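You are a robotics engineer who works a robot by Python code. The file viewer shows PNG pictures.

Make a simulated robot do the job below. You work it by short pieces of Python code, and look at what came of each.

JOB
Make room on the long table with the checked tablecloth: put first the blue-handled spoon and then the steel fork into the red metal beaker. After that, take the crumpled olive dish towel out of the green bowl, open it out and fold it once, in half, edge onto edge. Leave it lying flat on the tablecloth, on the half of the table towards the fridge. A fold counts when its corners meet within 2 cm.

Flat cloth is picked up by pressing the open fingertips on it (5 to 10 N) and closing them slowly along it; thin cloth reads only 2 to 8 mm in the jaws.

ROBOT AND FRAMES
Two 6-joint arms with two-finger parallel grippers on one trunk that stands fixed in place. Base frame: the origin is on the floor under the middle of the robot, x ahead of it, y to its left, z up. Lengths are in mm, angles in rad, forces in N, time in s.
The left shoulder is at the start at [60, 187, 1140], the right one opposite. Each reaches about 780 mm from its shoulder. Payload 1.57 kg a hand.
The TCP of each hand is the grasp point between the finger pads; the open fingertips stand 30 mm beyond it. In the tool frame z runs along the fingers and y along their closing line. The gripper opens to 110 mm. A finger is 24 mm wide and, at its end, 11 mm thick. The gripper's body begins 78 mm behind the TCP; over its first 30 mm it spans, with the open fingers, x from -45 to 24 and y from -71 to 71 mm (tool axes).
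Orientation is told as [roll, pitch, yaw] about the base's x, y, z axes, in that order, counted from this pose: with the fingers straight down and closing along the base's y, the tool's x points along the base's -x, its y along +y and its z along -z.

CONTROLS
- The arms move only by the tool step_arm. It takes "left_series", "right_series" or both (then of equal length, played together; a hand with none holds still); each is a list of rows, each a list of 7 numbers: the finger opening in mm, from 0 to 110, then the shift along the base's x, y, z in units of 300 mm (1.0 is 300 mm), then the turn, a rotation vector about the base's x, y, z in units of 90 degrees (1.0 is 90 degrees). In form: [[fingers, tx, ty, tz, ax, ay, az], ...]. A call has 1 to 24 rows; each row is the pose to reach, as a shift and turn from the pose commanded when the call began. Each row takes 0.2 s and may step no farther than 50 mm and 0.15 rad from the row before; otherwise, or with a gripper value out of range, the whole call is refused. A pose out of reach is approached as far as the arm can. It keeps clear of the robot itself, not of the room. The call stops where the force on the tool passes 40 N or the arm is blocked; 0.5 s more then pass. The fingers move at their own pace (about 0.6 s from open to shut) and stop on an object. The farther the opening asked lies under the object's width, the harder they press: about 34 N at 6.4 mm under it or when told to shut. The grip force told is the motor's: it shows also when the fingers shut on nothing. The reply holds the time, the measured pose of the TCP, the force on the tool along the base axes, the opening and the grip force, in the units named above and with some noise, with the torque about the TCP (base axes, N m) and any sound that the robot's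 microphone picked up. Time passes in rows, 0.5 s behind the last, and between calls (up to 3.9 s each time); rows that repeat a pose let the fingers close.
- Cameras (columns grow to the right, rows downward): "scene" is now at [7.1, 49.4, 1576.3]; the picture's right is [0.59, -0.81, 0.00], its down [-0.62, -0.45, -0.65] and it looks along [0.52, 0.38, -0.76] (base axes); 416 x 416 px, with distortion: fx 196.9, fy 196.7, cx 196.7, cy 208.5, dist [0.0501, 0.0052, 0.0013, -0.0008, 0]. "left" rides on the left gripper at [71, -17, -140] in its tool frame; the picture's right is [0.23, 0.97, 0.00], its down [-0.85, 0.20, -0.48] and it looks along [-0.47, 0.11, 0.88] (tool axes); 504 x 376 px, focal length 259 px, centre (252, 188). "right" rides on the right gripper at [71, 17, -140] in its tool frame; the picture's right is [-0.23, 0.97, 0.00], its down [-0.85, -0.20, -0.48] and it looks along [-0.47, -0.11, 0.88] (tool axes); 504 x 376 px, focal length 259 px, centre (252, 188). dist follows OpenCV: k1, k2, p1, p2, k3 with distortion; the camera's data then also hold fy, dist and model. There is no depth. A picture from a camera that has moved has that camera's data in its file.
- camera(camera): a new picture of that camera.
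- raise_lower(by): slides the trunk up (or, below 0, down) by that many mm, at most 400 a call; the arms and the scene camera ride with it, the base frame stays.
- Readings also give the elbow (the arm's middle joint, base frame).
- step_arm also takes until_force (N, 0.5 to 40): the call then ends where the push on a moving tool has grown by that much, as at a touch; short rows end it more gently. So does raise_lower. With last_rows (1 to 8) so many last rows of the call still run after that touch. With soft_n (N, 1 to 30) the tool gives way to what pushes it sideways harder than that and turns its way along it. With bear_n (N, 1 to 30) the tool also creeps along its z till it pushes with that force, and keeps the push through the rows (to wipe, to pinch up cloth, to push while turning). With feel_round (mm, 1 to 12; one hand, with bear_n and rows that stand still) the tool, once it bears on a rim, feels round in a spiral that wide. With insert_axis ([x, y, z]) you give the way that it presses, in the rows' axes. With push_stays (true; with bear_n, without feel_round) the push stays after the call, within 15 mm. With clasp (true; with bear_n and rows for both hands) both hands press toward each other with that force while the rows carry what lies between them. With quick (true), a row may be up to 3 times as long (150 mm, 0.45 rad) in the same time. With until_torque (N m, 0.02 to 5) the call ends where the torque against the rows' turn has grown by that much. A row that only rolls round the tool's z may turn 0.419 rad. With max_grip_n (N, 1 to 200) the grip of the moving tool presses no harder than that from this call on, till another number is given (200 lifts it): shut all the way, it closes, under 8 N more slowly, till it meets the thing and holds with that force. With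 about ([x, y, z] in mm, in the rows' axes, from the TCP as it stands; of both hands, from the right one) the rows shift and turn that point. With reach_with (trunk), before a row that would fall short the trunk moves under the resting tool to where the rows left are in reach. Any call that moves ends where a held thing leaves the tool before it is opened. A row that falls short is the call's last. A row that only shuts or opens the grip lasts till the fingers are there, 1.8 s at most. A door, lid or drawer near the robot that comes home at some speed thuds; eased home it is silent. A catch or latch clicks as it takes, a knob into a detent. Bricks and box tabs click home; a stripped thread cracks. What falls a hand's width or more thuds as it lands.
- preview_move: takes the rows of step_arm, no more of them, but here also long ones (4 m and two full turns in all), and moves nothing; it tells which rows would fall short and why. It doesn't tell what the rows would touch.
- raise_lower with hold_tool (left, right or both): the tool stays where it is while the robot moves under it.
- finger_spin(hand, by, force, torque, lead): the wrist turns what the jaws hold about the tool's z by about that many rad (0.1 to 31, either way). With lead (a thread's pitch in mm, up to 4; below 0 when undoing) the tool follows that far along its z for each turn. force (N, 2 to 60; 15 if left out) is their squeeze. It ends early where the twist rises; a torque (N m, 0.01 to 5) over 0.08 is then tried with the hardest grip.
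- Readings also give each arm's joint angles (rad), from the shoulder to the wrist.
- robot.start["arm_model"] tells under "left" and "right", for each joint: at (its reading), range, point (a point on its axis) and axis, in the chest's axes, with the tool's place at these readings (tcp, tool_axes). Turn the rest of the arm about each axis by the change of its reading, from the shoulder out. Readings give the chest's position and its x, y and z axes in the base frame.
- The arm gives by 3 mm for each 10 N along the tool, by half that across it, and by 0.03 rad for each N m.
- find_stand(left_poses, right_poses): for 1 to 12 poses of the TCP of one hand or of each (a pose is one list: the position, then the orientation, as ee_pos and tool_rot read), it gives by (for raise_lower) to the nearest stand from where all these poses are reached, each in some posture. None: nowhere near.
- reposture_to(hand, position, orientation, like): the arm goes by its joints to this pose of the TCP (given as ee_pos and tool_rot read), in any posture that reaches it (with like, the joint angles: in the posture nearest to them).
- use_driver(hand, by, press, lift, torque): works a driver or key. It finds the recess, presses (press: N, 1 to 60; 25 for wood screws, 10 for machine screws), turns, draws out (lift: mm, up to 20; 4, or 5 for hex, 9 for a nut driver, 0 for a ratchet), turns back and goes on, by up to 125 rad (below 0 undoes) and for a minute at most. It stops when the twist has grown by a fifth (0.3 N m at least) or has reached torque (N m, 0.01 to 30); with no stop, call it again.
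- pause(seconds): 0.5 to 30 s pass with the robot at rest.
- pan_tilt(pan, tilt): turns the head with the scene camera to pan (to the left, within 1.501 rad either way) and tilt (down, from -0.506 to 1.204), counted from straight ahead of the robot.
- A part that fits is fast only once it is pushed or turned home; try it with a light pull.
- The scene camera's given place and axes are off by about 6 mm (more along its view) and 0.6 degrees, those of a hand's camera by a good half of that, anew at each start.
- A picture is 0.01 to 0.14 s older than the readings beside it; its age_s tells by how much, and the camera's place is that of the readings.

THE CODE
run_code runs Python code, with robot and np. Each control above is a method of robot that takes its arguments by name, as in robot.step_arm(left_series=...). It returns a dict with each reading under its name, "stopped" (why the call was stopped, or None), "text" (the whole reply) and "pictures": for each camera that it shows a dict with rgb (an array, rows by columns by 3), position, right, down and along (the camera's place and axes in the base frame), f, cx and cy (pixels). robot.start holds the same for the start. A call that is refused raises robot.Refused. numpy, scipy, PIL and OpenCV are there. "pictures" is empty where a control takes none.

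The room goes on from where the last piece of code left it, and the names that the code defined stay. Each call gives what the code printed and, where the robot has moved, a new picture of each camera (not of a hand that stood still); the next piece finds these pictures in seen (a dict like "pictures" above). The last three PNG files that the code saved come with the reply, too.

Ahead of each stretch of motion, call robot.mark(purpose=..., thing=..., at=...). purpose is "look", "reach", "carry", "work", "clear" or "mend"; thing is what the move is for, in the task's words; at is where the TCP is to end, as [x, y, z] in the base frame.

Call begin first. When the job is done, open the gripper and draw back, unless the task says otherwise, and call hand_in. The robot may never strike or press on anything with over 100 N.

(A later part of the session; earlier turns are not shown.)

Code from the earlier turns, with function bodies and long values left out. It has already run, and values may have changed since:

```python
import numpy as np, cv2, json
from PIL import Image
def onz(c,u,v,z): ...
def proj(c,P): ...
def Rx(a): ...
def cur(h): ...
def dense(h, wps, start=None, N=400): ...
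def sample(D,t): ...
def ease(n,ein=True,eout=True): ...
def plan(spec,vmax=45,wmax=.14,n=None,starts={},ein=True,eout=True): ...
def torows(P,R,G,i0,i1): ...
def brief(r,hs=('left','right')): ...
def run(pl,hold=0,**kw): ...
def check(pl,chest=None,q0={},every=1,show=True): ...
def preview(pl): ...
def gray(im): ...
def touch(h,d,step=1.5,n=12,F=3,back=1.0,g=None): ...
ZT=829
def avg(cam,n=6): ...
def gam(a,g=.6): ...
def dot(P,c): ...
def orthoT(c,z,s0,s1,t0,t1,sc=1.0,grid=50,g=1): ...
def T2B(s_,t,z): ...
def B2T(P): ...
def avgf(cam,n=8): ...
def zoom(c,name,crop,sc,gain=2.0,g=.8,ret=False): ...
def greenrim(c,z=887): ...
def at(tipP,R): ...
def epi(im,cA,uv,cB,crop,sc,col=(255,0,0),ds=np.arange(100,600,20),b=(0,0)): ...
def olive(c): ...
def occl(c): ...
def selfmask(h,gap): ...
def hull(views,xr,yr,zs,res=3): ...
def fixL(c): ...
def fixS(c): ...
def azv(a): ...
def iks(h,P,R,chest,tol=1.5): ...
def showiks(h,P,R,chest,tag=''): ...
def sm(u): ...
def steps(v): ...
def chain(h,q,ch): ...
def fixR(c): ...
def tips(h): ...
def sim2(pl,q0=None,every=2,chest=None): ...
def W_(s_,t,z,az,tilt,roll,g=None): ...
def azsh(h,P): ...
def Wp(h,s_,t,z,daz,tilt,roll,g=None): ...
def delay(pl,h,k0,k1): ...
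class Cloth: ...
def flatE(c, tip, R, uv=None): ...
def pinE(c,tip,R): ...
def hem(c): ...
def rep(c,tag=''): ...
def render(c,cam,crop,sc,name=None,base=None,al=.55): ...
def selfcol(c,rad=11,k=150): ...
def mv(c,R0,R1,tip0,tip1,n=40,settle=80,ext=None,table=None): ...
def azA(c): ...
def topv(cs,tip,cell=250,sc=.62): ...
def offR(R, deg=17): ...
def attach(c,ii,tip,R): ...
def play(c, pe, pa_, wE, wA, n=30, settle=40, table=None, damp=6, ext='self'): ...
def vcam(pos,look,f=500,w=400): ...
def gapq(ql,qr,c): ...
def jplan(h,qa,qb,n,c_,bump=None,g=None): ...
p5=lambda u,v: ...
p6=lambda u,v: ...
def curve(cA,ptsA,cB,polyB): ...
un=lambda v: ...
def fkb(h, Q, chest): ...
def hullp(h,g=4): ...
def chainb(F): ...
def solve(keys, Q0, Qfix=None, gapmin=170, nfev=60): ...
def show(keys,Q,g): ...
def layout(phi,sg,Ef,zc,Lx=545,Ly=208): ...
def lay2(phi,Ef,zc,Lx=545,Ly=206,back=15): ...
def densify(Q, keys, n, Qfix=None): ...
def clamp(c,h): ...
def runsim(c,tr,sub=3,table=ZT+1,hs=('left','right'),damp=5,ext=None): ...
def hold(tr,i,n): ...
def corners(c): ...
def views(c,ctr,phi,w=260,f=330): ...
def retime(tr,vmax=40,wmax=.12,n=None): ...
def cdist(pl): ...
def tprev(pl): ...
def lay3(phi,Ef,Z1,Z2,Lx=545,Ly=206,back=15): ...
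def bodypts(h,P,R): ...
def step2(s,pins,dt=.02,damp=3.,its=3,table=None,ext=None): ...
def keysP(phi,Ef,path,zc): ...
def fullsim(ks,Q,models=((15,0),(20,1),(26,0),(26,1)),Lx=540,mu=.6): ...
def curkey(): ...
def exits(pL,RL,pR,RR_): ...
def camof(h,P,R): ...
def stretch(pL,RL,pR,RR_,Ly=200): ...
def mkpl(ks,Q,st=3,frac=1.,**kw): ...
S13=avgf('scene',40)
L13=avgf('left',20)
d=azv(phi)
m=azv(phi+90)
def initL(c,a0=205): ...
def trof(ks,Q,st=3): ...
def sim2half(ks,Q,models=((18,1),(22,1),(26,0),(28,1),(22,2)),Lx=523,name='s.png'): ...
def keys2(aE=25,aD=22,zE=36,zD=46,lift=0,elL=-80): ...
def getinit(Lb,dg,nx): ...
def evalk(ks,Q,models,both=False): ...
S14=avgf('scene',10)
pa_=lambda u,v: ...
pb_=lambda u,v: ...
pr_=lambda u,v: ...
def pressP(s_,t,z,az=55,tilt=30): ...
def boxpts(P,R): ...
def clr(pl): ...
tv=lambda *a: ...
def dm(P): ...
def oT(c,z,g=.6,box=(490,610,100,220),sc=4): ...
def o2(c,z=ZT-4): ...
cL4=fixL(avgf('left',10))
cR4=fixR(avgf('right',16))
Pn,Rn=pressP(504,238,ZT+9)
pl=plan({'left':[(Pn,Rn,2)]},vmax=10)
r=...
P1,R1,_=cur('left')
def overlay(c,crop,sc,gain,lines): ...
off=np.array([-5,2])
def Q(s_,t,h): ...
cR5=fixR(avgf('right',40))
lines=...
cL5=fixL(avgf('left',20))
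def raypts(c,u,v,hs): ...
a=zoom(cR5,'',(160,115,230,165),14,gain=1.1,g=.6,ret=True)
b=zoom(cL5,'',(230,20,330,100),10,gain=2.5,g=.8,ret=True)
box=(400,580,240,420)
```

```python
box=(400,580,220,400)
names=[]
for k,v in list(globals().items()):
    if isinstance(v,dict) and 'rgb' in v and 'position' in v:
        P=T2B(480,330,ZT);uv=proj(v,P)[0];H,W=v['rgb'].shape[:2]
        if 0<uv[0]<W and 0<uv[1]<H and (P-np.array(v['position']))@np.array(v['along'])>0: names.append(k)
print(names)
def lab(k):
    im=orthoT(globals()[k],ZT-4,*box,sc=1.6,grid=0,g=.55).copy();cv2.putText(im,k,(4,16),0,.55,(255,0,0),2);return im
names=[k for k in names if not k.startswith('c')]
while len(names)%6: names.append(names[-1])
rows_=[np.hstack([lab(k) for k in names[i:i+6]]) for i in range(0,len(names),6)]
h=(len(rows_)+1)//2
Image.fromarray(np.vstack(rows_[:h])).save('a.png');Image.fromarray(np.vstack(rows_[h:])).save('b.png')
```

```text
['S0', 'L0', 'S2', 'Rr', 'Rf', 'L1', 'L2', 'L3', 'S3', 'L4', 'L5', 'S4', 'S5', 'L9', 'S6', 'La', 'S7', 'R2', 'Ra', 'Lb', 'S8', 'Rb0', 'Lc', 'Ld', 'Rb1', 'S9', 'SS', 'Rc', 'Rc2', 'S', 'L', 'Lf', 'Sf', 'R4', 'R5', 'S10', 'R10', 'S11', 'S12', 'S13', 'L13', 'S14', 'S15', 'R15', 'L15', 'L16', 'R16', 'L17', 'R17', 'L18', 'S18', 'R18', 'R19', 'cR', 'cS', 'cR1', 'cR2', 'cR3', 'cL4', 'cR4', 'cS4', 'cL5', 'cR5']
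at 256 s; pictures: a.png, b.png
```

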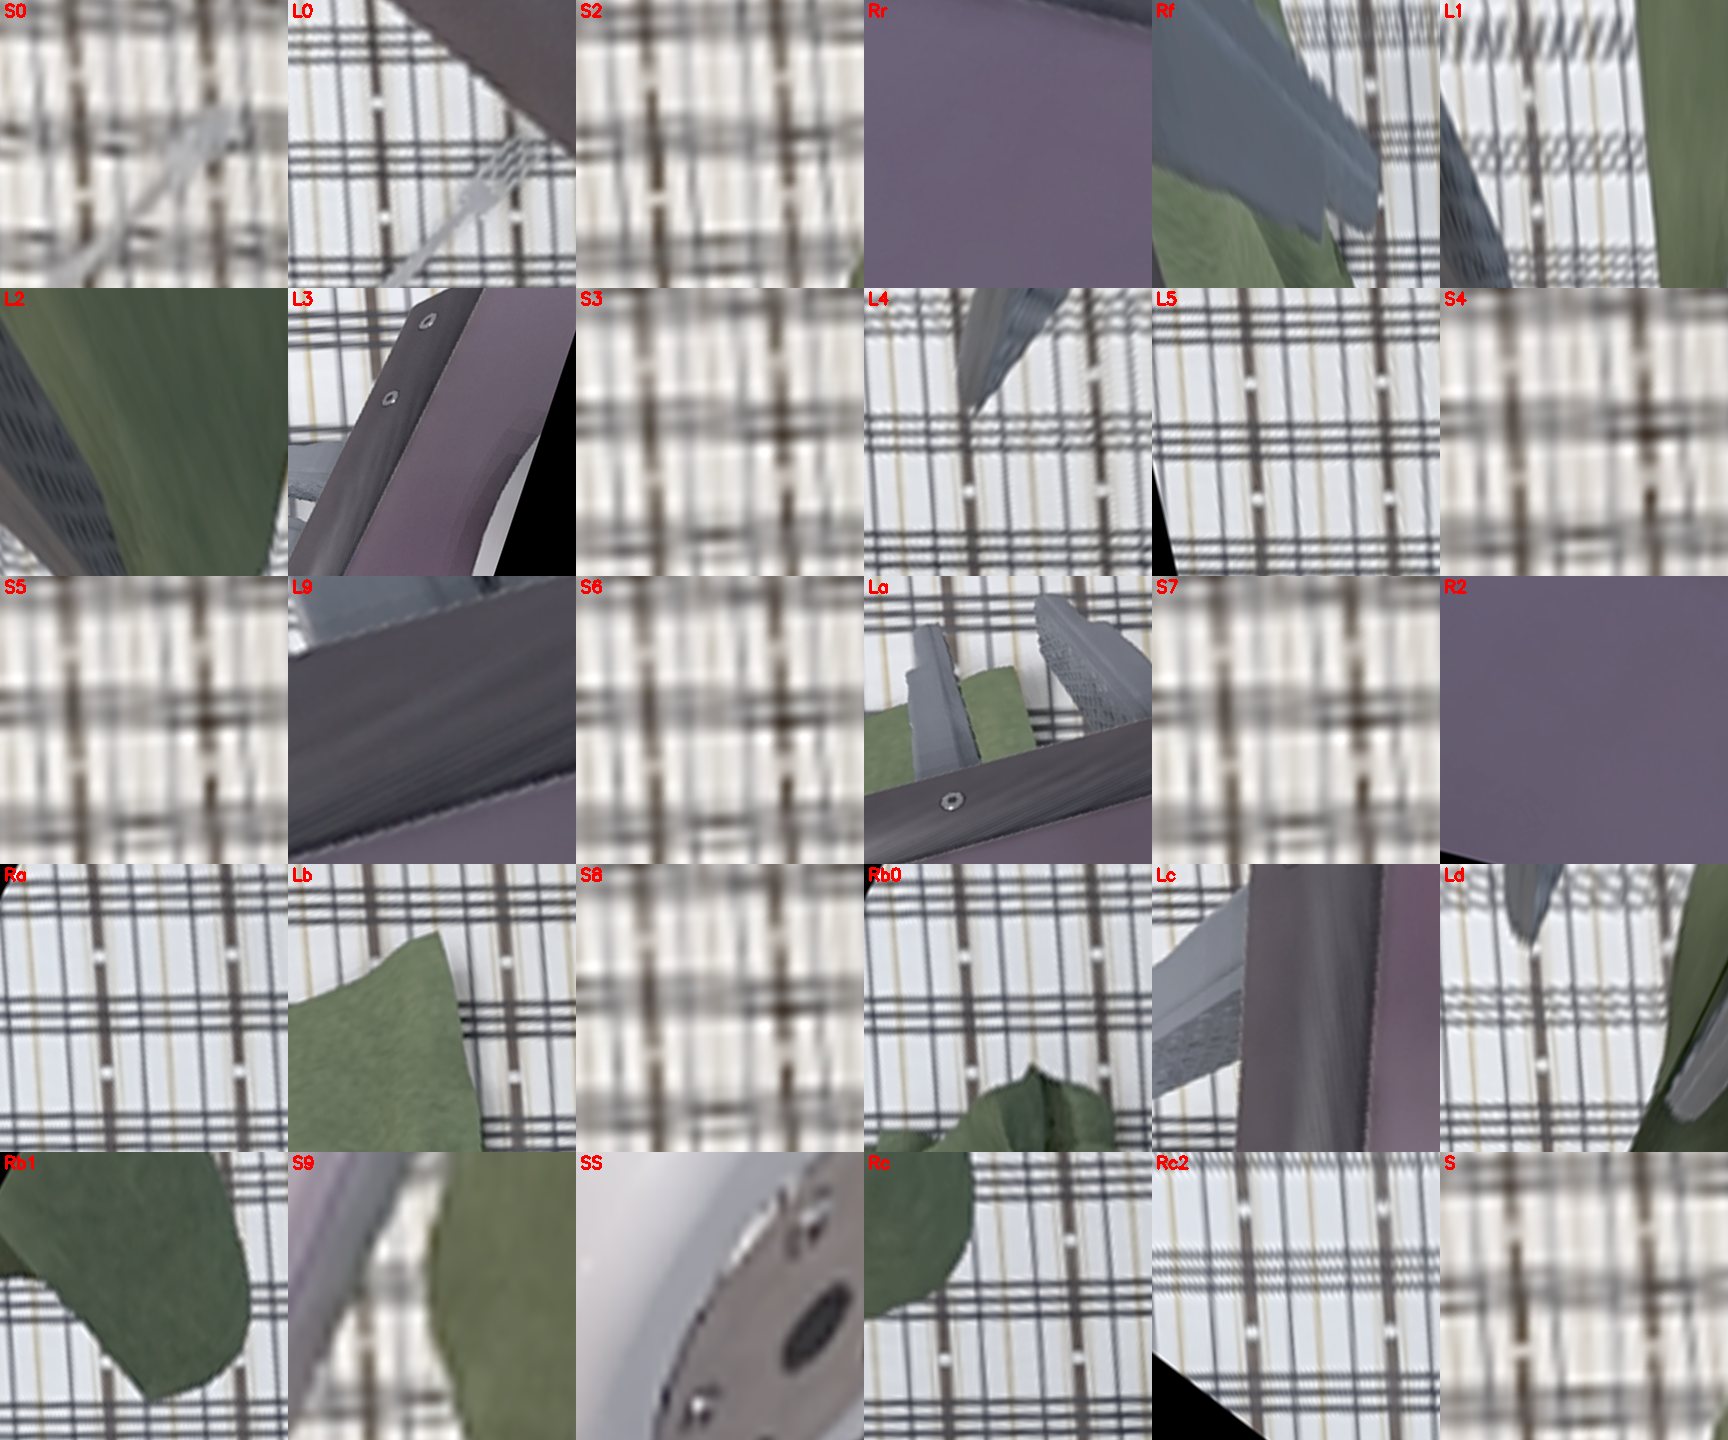

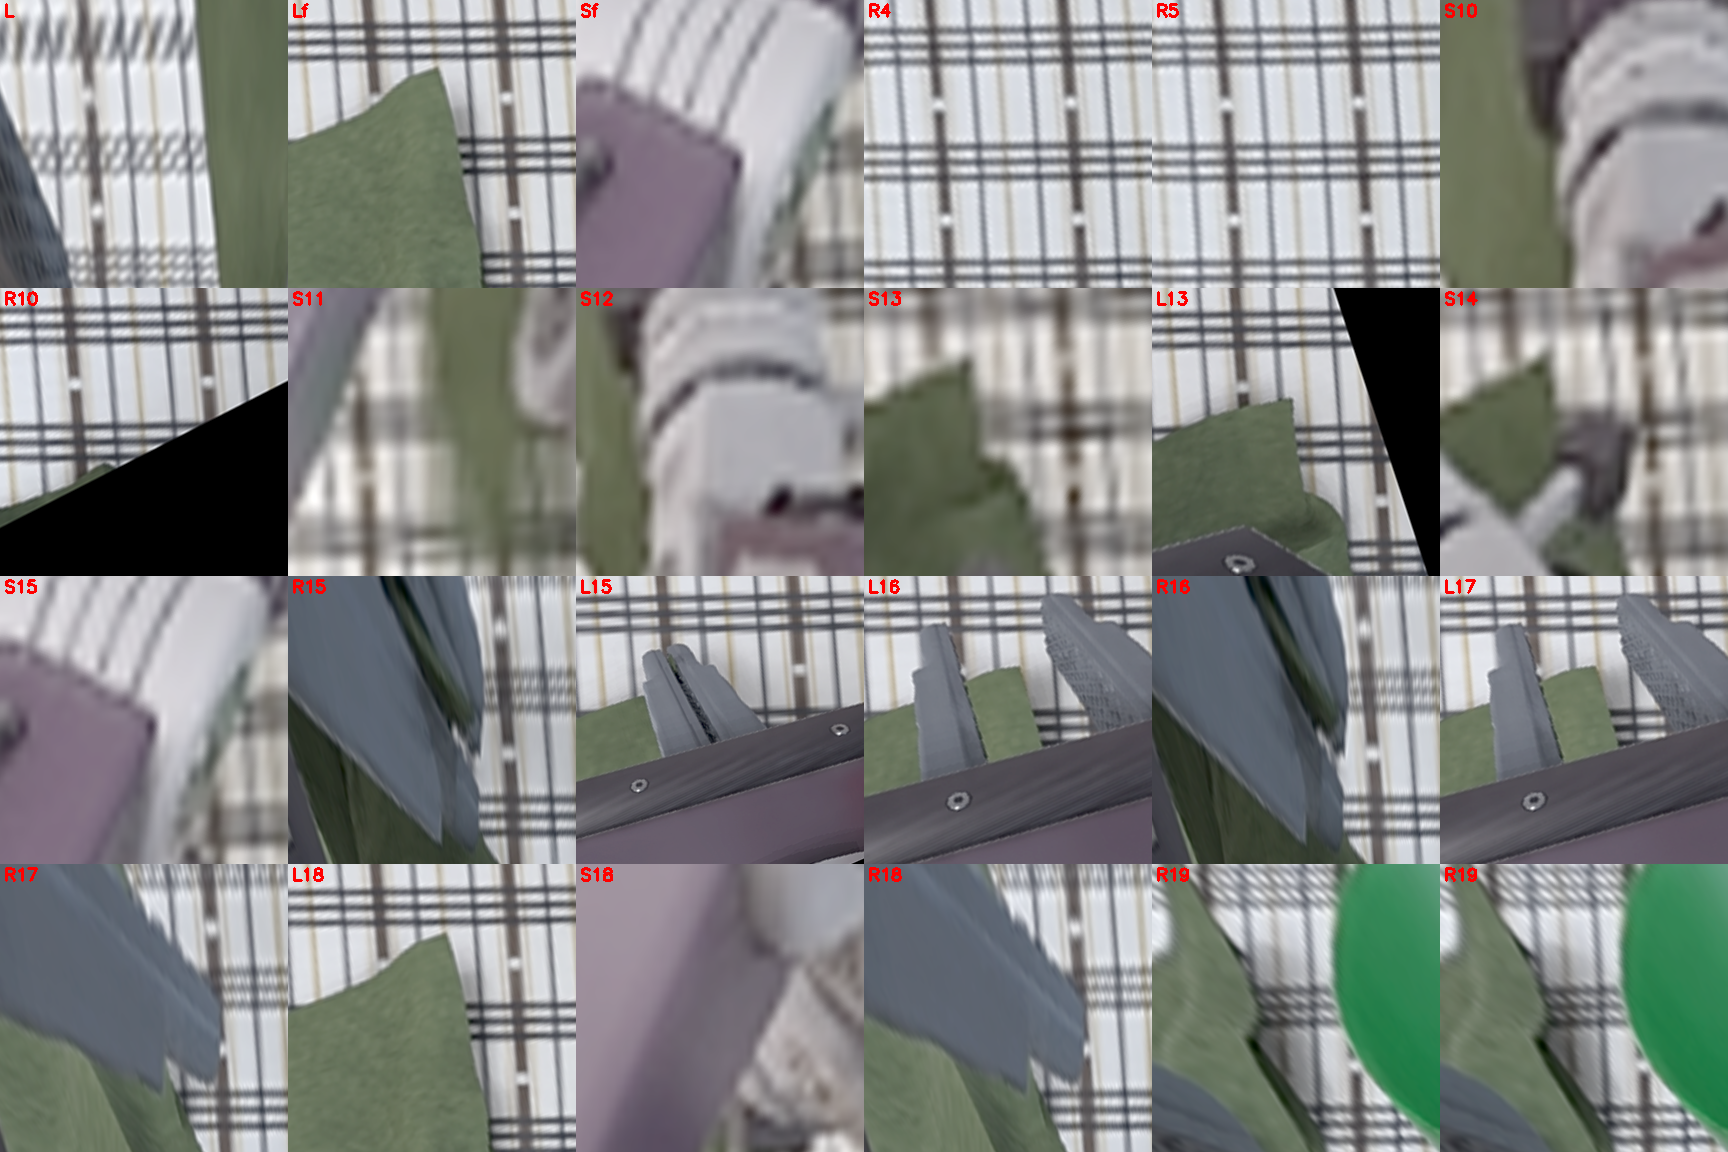

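```python
box=(380,580,140,380)
Image.fromarray(np.hstack([orthoT(c,ZT-4,*box,sc=2.6,grid=20,g=.55) for c in (fixL(L13),fixS(S13),fixS(S14))])).save('a.png')
uv=proj(L13,T2B(480,290,ZT))[0].round().astype(int);print(uv)
zoom(L13,'b.png',(max(0,uv[0]-90),max(0,uv[1]-70),min(504,uv[0]+90),min(376,uv[1]+70)),6,gain=2.5)
```

```text
[451 244]
at 256 s; pictures: a.png, b.png
```

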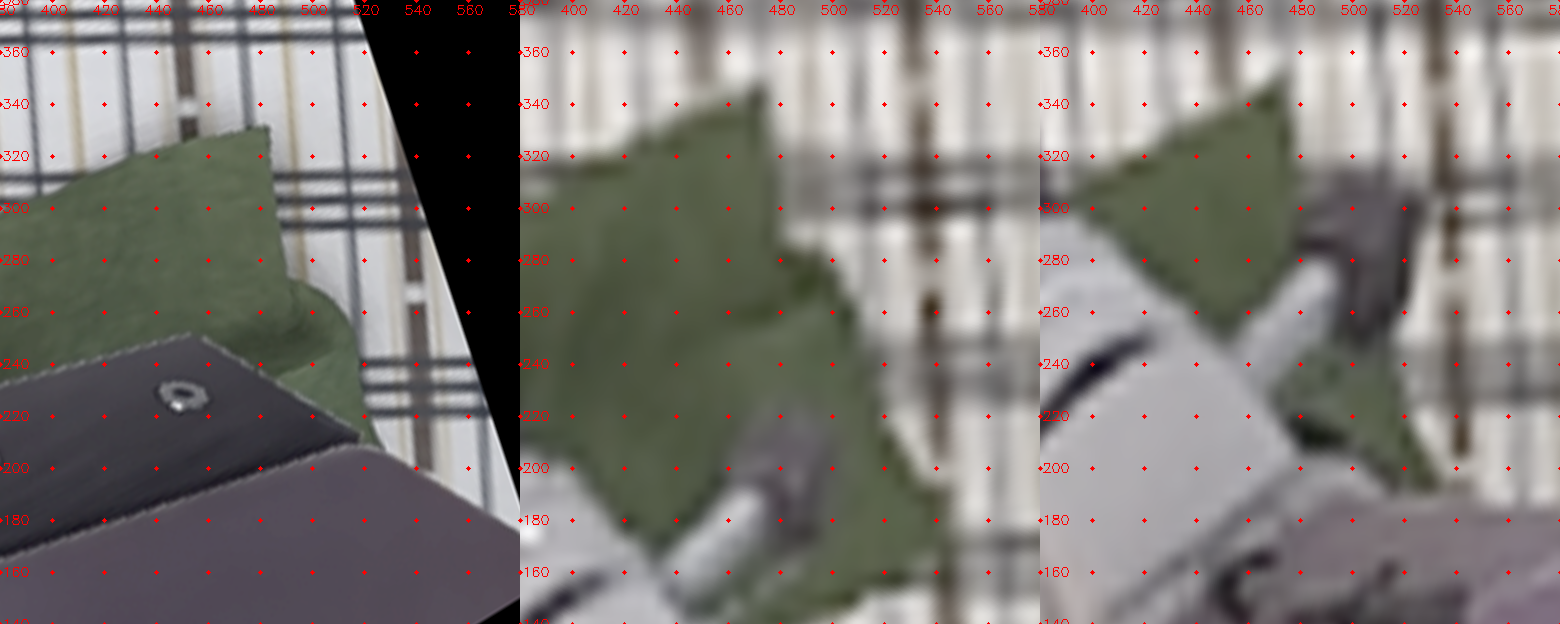

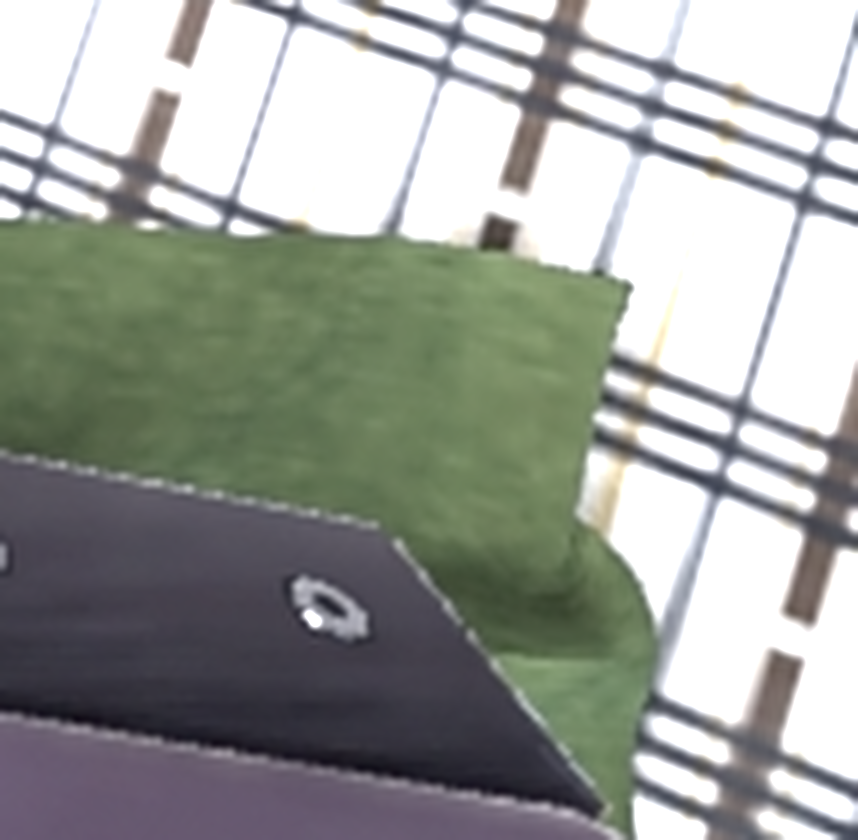

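```python
P1,R1,_=cur('left')
for az,tl in [(55,30),(55,35),(50,35),(55,40),(50,40)]:
    Pn,Rn=pressP(486,314,ZT+42,az,tl);Pe,_=pressP(469,308,ZT+4,az,tl)
    pl=plan({'left':[(P1+np.array([0,0,22.]),R1,2),((P1+Pn)/2+np.array([0,0,24.]),Rn,2),(Pn,Rn,2),(Pe,Rn,2)]},vmax=25)
    print(az,tl,len(pl['left'][0]),tprev(pl)[:300])
```

```text
55 30 10 every row is in reach
55 35 10 every row is in reach
50 35 10 every row is in reach
55 40 10 every row is in reach
50 40 11 every row is in reach
at 256 s; pictures: scene
```

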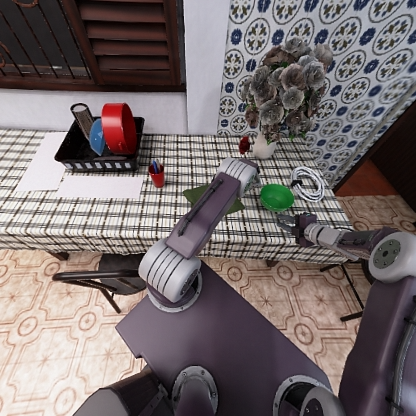

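```python
Pn,Rn=pressP(486,312,ZT+47,55,35)
robot.mark(purpose="work",thing="olive dish towel (pat the far corner flat)",at=[float(x) for x in Pn])
pl=plan({'left':[(P1+np.array([0,0,24.]),R1,2),((P1+Pn)/2+np.array([0,0,22.]),Rn,2),(Pn,Rn,2)]},vmax=22)
print(len(pl['left'][0]),tprev(pl))
r=run(pl)
cL6=fixL(avgf('left',12));cR6=fixR(avgf('right',30))
ims=[zoom(c,'',(160,115,260,165),10,gain=1.3,g=.6,ret=True) for c in (cR4,cR5,cR6)]
Image.fromarray(np.vstack(ims)).save('a.png')
Image.fromarray(np.hstack([orthoT(c,ZT-4,400,580,240,420,sc=3.6,grid=20,g=.6) for c in (cL6,cR6)])).save('c.png')
```

```text
9 every row is in reach
t 257.5 stopped: None
  left [643.1, 413.8, 905.1] [-0.004, 0.607, -2.184] F [-0.6, -0.7, 0.5] gap 0.0 grip 26.7 q [0.22, 1.363, 0.0, 0.806, -0.721, 0.627, -1.881]
   left joints allow a turn about the tool's z of: [1.047, -4.887] | chest position: [3.6, 1.8, 1194.8]
at 258 s; pictures: scene, left, a.png, c.png
```

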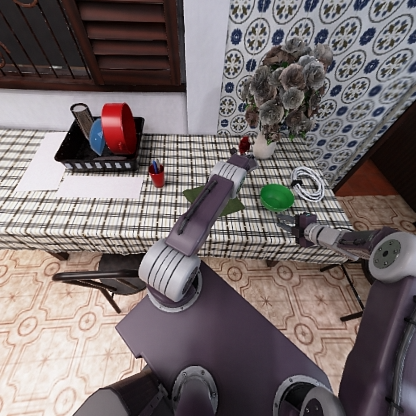

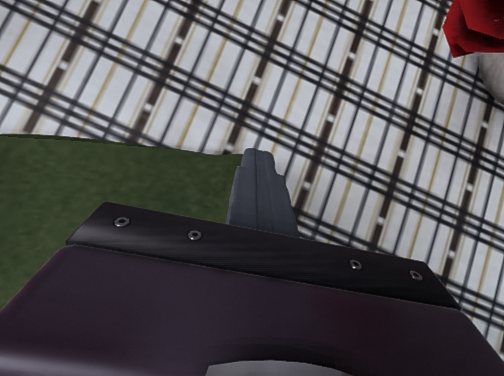

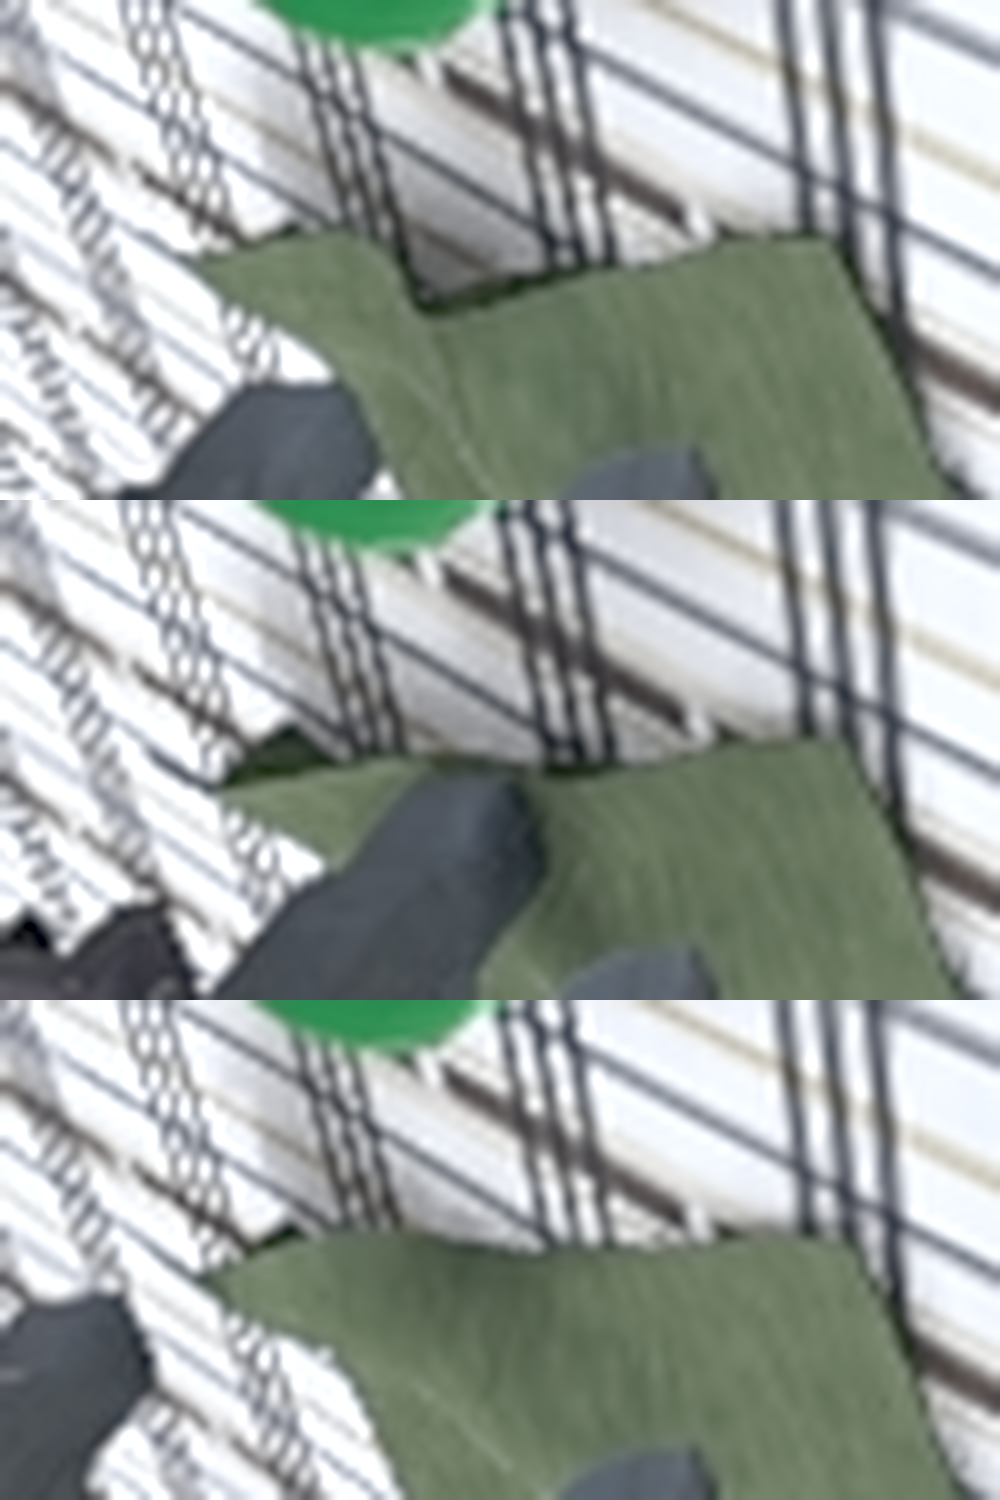

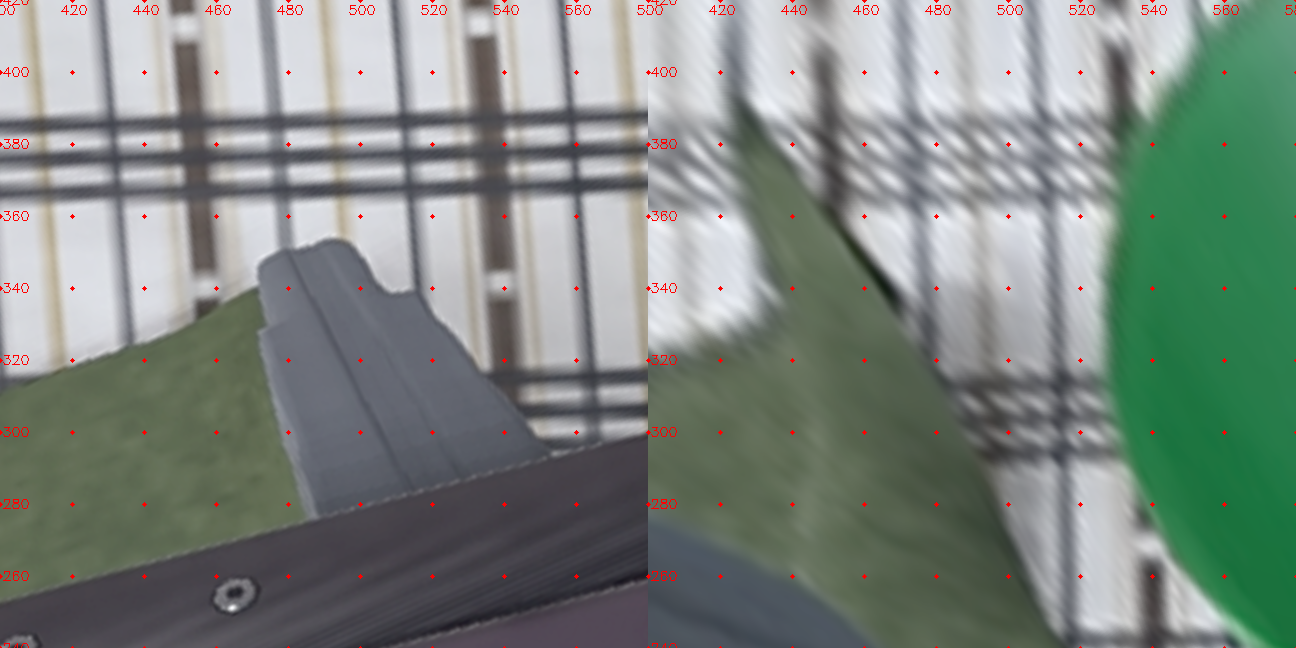

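```python
P1,R1,_=cur('left');low1=P1+R1@[-12,0,30];print(B2T(low1))
base=T2B(486,313,0)
def LP(dd,dm_,h): 
    p=base+dd*d+dm_*m;p[2]=ZT+h;return (p-R1@[-12,0,30],R1,2)
wps=[LP(0,0,28),LP(-6,0,22),LP(-12,0,16)]
robot.mark(purpose="work",thing="olive dish towel (pat the far corner flat)",at=[float(x) for x in LP(-18,0,4)[0]])
pl=plan({'left':wps},vmax=8)
print(len(pl['left'][0]),tprev(pl))
r=run(pl,until_force=4)
P2,R2_,_=cur('left');print(B2T(P2+R2_@[-12,0,30]))
cL7=fixL(avgf('left',12));cR7=fixR(avgf('right',30))
ims=[zoom(c,'',(160,115,260,165),10,gain=1.3,g=.6,ret=True) for c in (cR6,cR7)]
Image.fromarray(np.vstack(ims)).save('a.png')
Image.fromarray(np.hstack([orthoT(c,ZT-4,400,580,240,420,sc=3.6,grid=20,g=.6) for c in (cL7,cR7)])).save('c.png')
```

```text
[485.80311411 312.80875894 873.61443795]
8 every row is in reach
t 259.5 stopped: None
  left [631.4, 418.0, 878.1] [-0.002, 0.608, -2.185] F [0.7, -1.1, 1.4] gap 0.0 grip 26.8 q [0.234, 1.4, 0.0, 0.85, -0.803, 0.559, -1.794]
   left joints allow a turn about the tool's z of: [1.222, -4.712] | chest position: [3.5, 1.7, 1194.8]
[475.11230648 306.61081203 846.62156163]
at 260 s; pictures: scene, left, a.png, c.png
```

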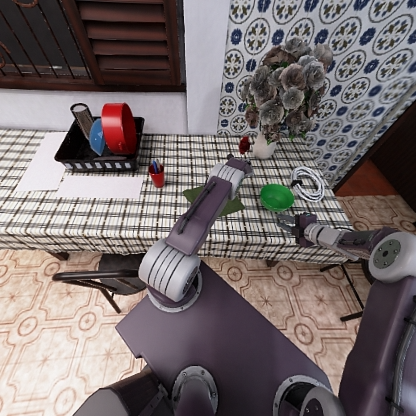

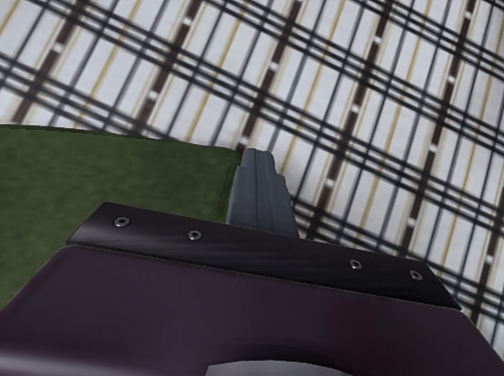

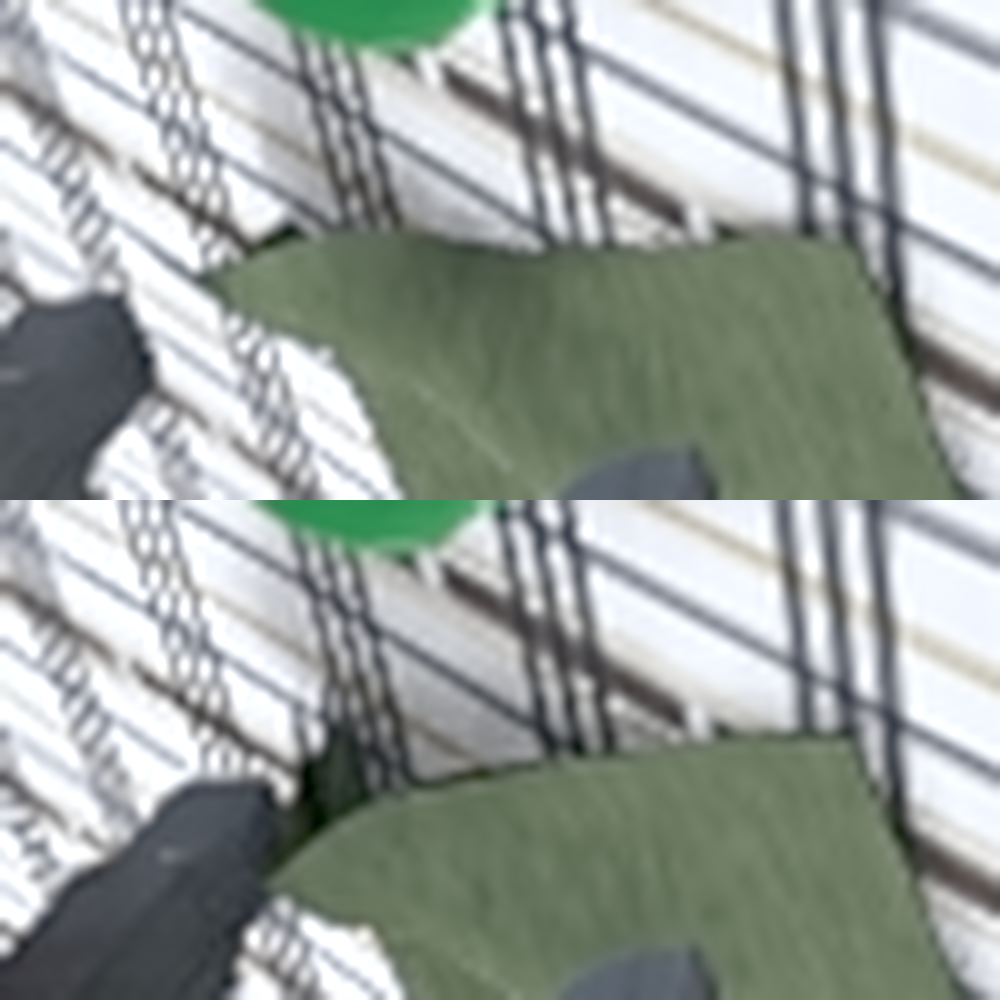

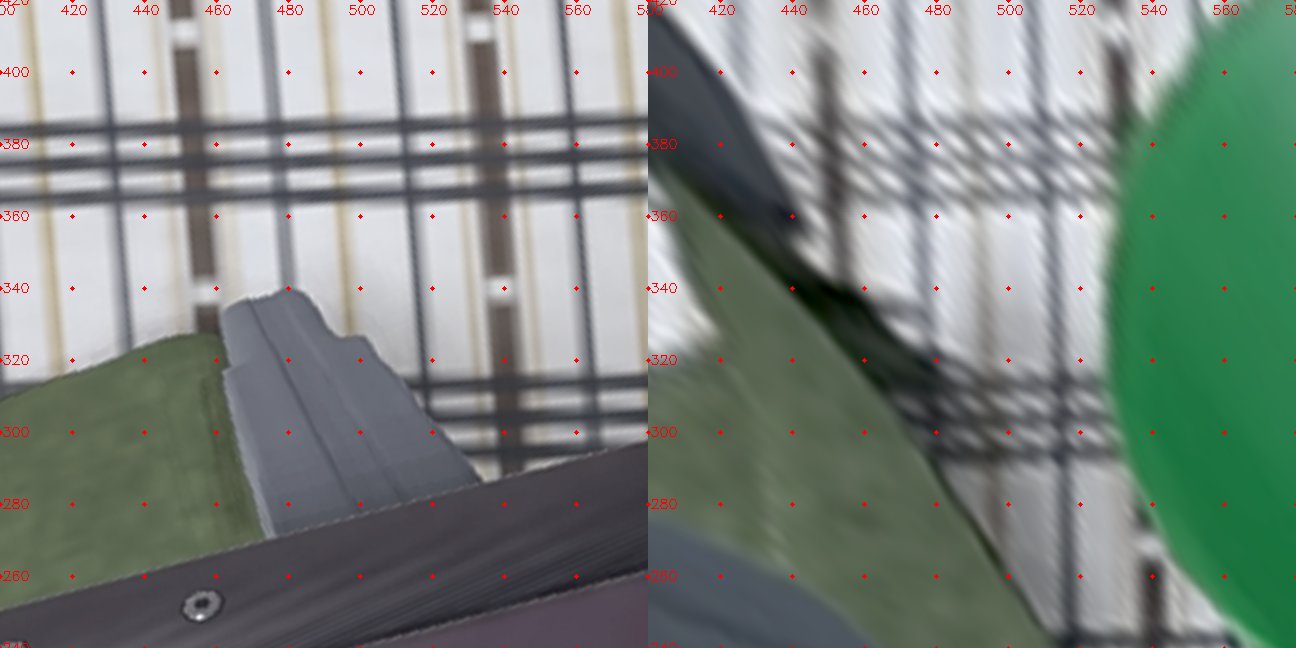

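```python
cR7=fixR(avgf('right',50));cL7=fixL(avgf('left',25))
P2,R2_,_=cur('left')
offv=T2B(-6,0,0)-T2B(0,0,0)
tipbox=[P2+R2_@[x,y,30]+offv+np.array([0,0,-4.]) for x,y in[(-12,-11),(-12,11),(12,11),(12,-11),(-12,-11)]]
a=overlay(cR7,(168,128,218,162),20,1.6,[(tipbox,(255,0,0))]);b=zoom(cR7,'',(168,128,218,162),20,gain=3.0,g=.5,ret=True)
Image.fromarray(np.vstack([a,b])).save('a.png')
zoom(cL7,'b.png',(170,110,330,240),6,gain=2.6)
print(B2T(cL7['position']),[B2T(p).round(0) for p in tipbox])
```

```text
[ 468.4869  274.9993 1036.3   ] [array([458., 304., 843.]), array([480., 309., 843.]), array([475., 328., 856.]), array([453., 323., 856.]), array([458., 304., 843.])]
at 260 s; pictures: a.png, b.png
```

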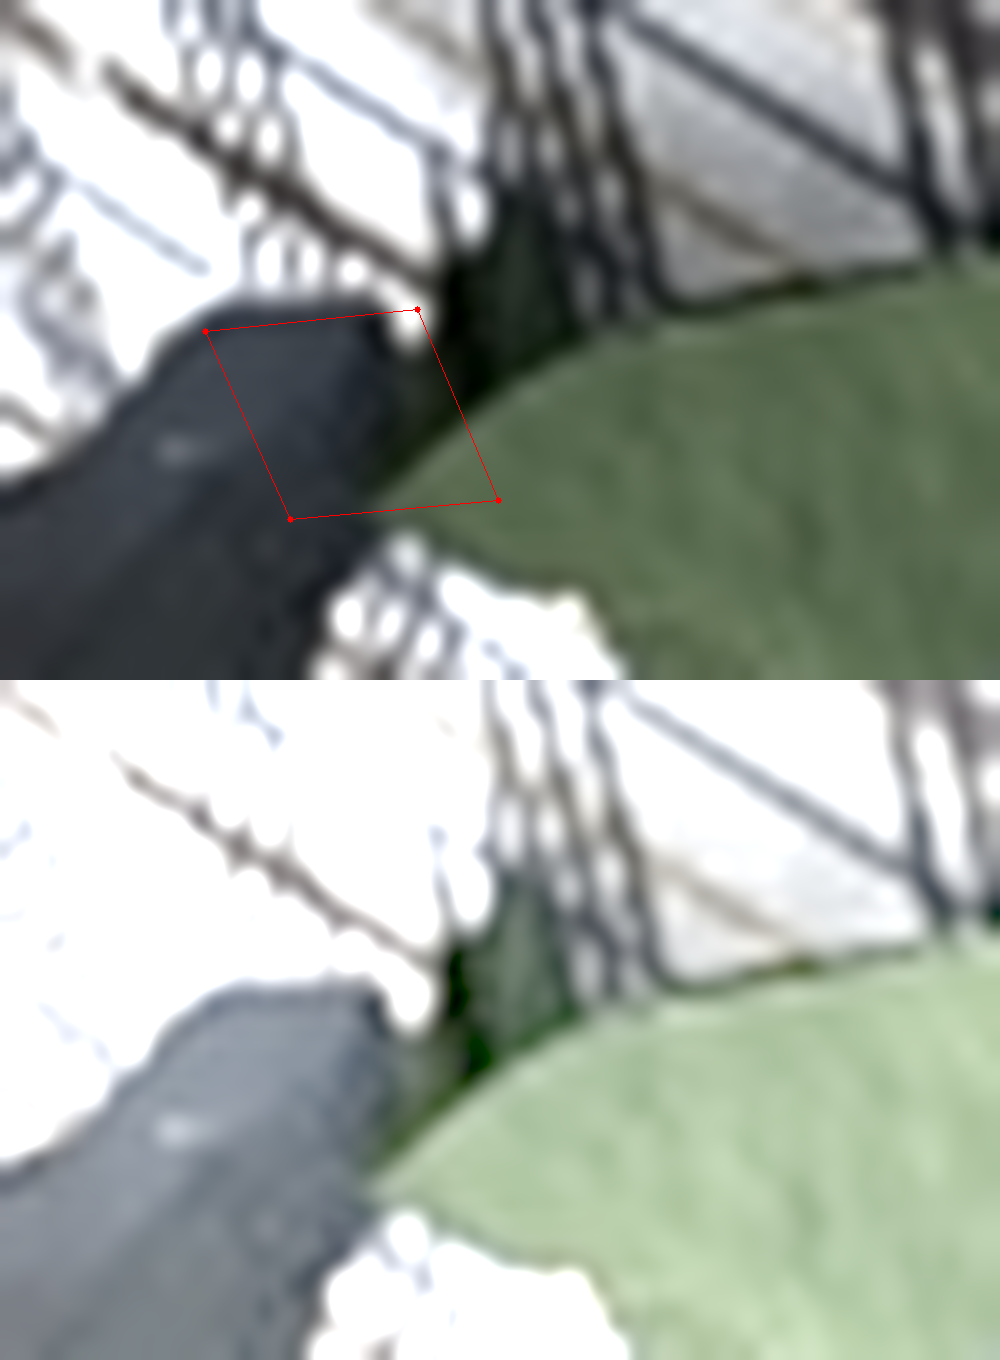

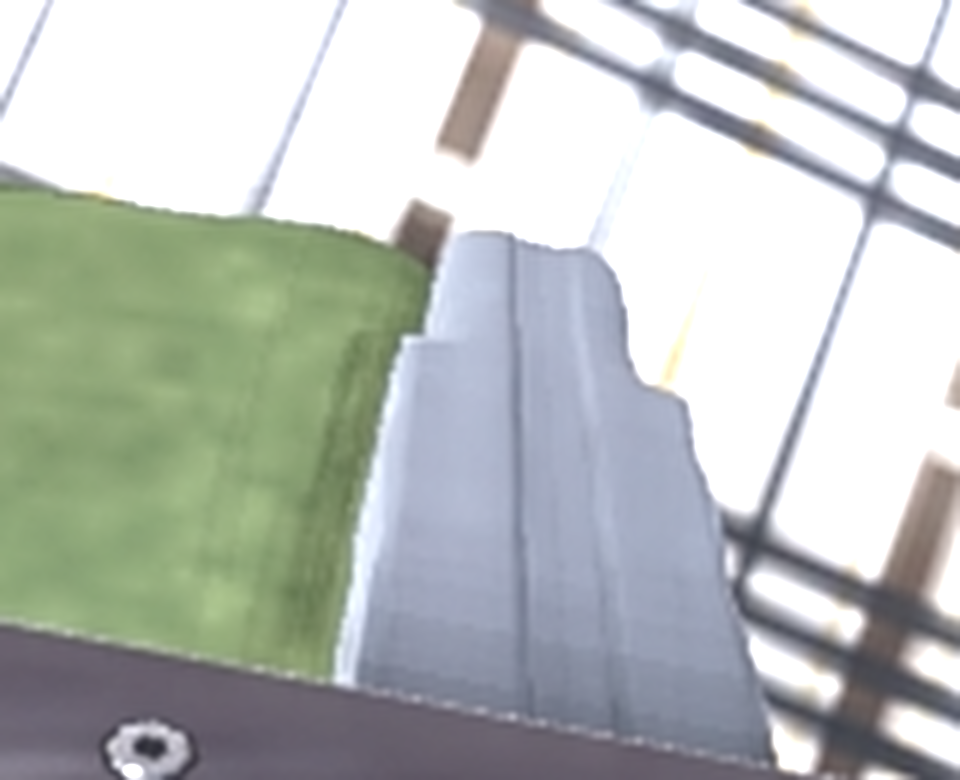

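```python
P1,R1,_=cur('left')
wps=[LP(-19,-13,16.5),LP(-25,-24,9)]
robot.mark(purpose="mend",thing="olive dish towel (uncover the tucked lower corner)",at=[float(x) for x in LP(-42,-41,4)[0]])
pl=plan({'left':wps},vmax=9)
print(len(pl['left'][0]),tprev(pl))
r=run(pl,until_force=4)
if not r['stopped']: r=touch('left',[0,0,-1],step=1.2,n=8,F=1.8)
P2,R2_,_=cur('left');print(B2T(P2+R2_@[-12,0,30]))
cL8=fixL(avgf('left',12));cR8=fixR(avgf('right',30))
ims=[zoom(c,'',(160,115,260,165),10,gain=1.3,g=.6,ret=True) for c in (cR7,cR8)]
Image.fromarray(np.vstack(ims)).save('a.png')
Image.fromarray(np.hstack([orthoT(c,ZT-4,400,580,220,400,sc=3.6,grid=20,g=.6) for c in (cL8,cR8)])).save('c.png')
```

```text
6 every row is in reach
t 261.2 stopped: None
  left [610.4, 405.4, 871.1] [0.0, 0.608, -2.185] F [0.1, 0.1, 1.8] gap 0.0 grip 26.4 q [0.215, 1.321, 0.0, 1.077, -1.011, 0.476, -1.541]
   left joints allow a turn about the tool's z of: [1.396, -4.538] | chest position: [3.4, 1.7, 1194.8]
t 263.1 stopped: stopped in row 7 (left hand): the force on the tool changed by as much as was asked; the commanded pose now lies on the row's line, as far along as the tool got
  left [611.1, 405.9, 865.7] [-0.002, 0.608, -2.185] F [0.1, -0.5, 2.0] gap 0.0 grip 26.8 q [0.218, 1.335, 0.0, 1.063, -1.011, 0.475, -1.543]
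   left joints allow a turn about the tool's z of: [1.396, -4.538] | chest position: [3.4, 1.5, 1194.8] | stopped in row 7 (left hand): the force on the tool changed by as much as was asked; the commanded pose now lies on the row's line, as far along as the tool got
[471.29560648 283.28891203 834.22156163]
at 263 s; pictures: scene, left, a.png, c.png
```

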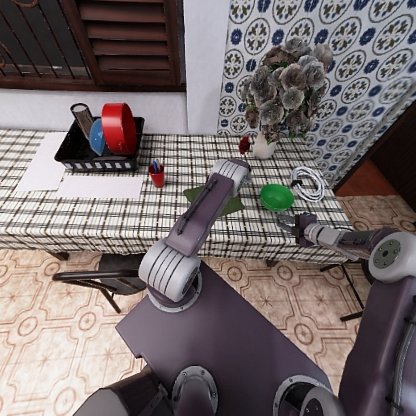

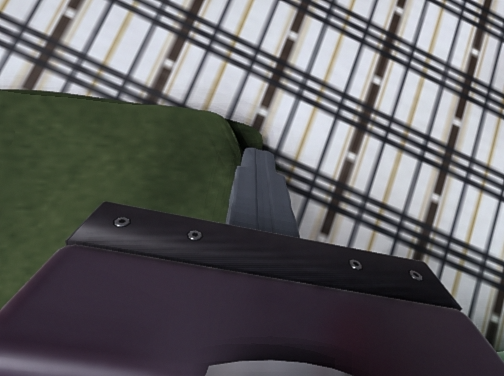

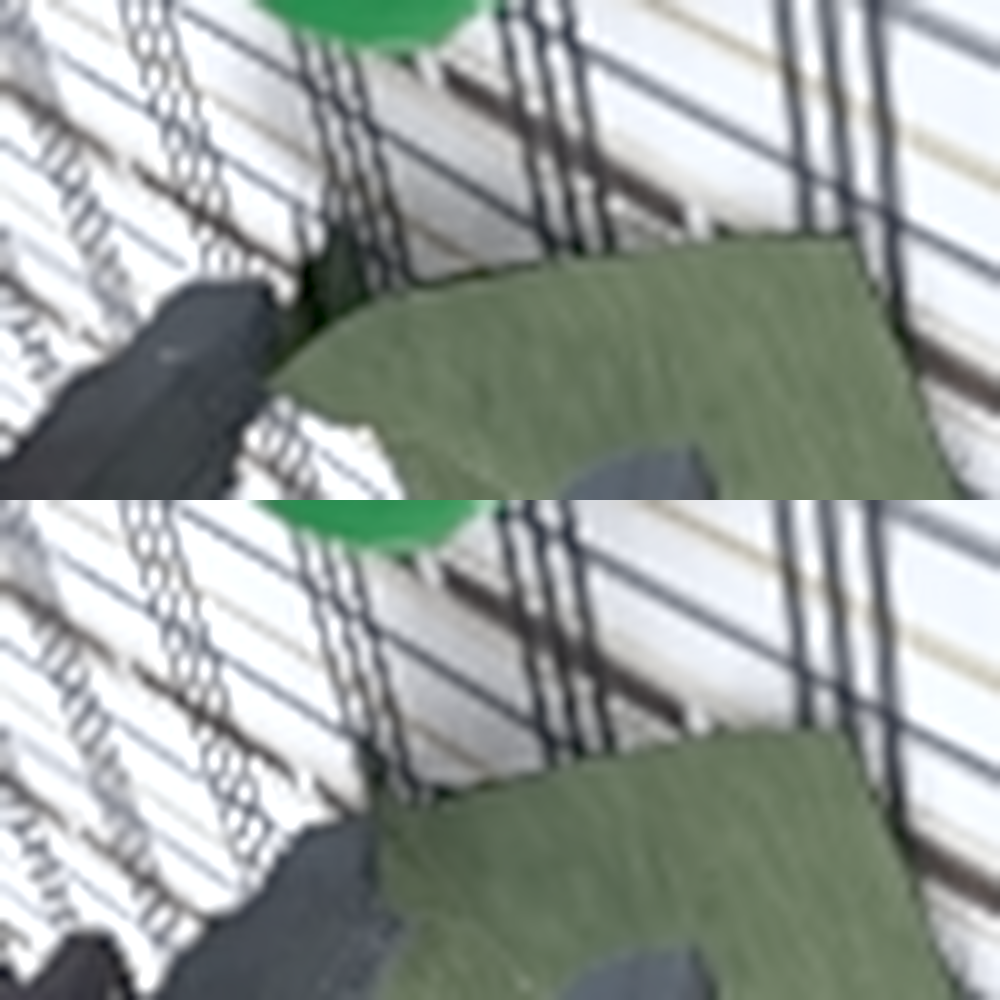

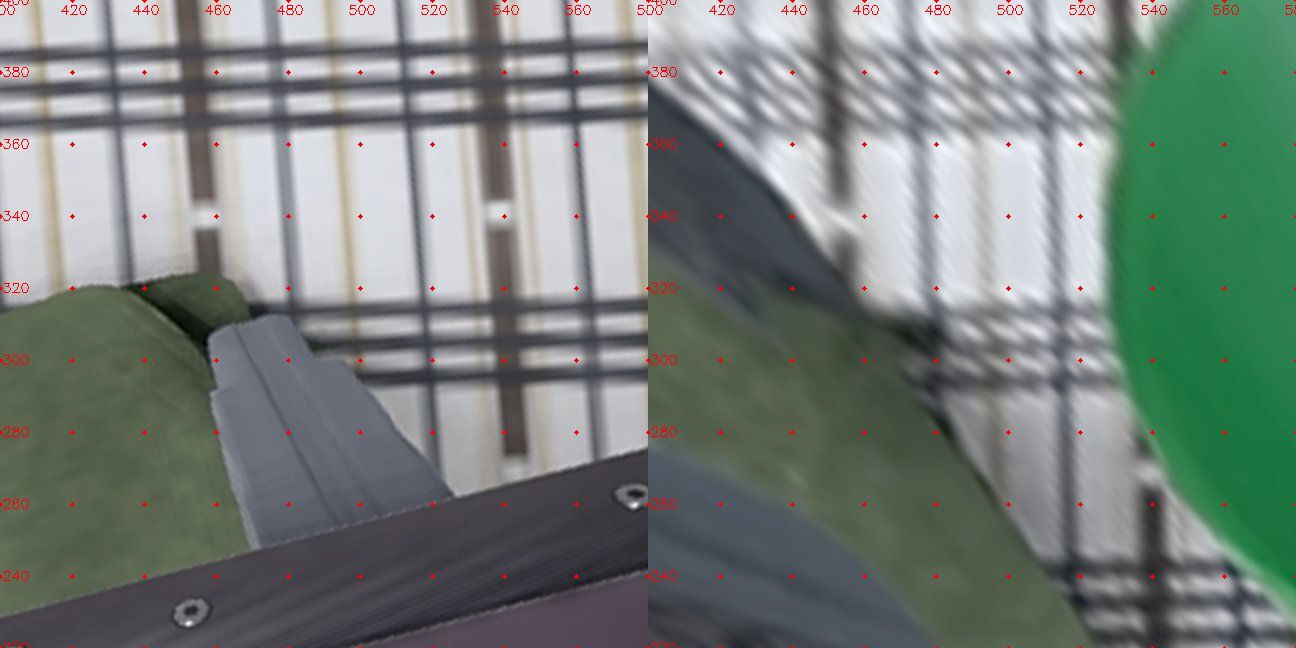

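```python
cL8=fixL(avgf('left',40));cR8=fixR(avgf('right',50))
zoom(cL8,'a.png',(190,90,310,190),9,gain=3.5,g=.7)
zoom(cR8,'b.png',(178,128,228,168),20,gain=2.0,g=.6)
print(B2T(cL8['position']))
```

```text
[ 464.5293  251.6653 1023.2   ]
at 263 s; pictures: a.png, b.png
```

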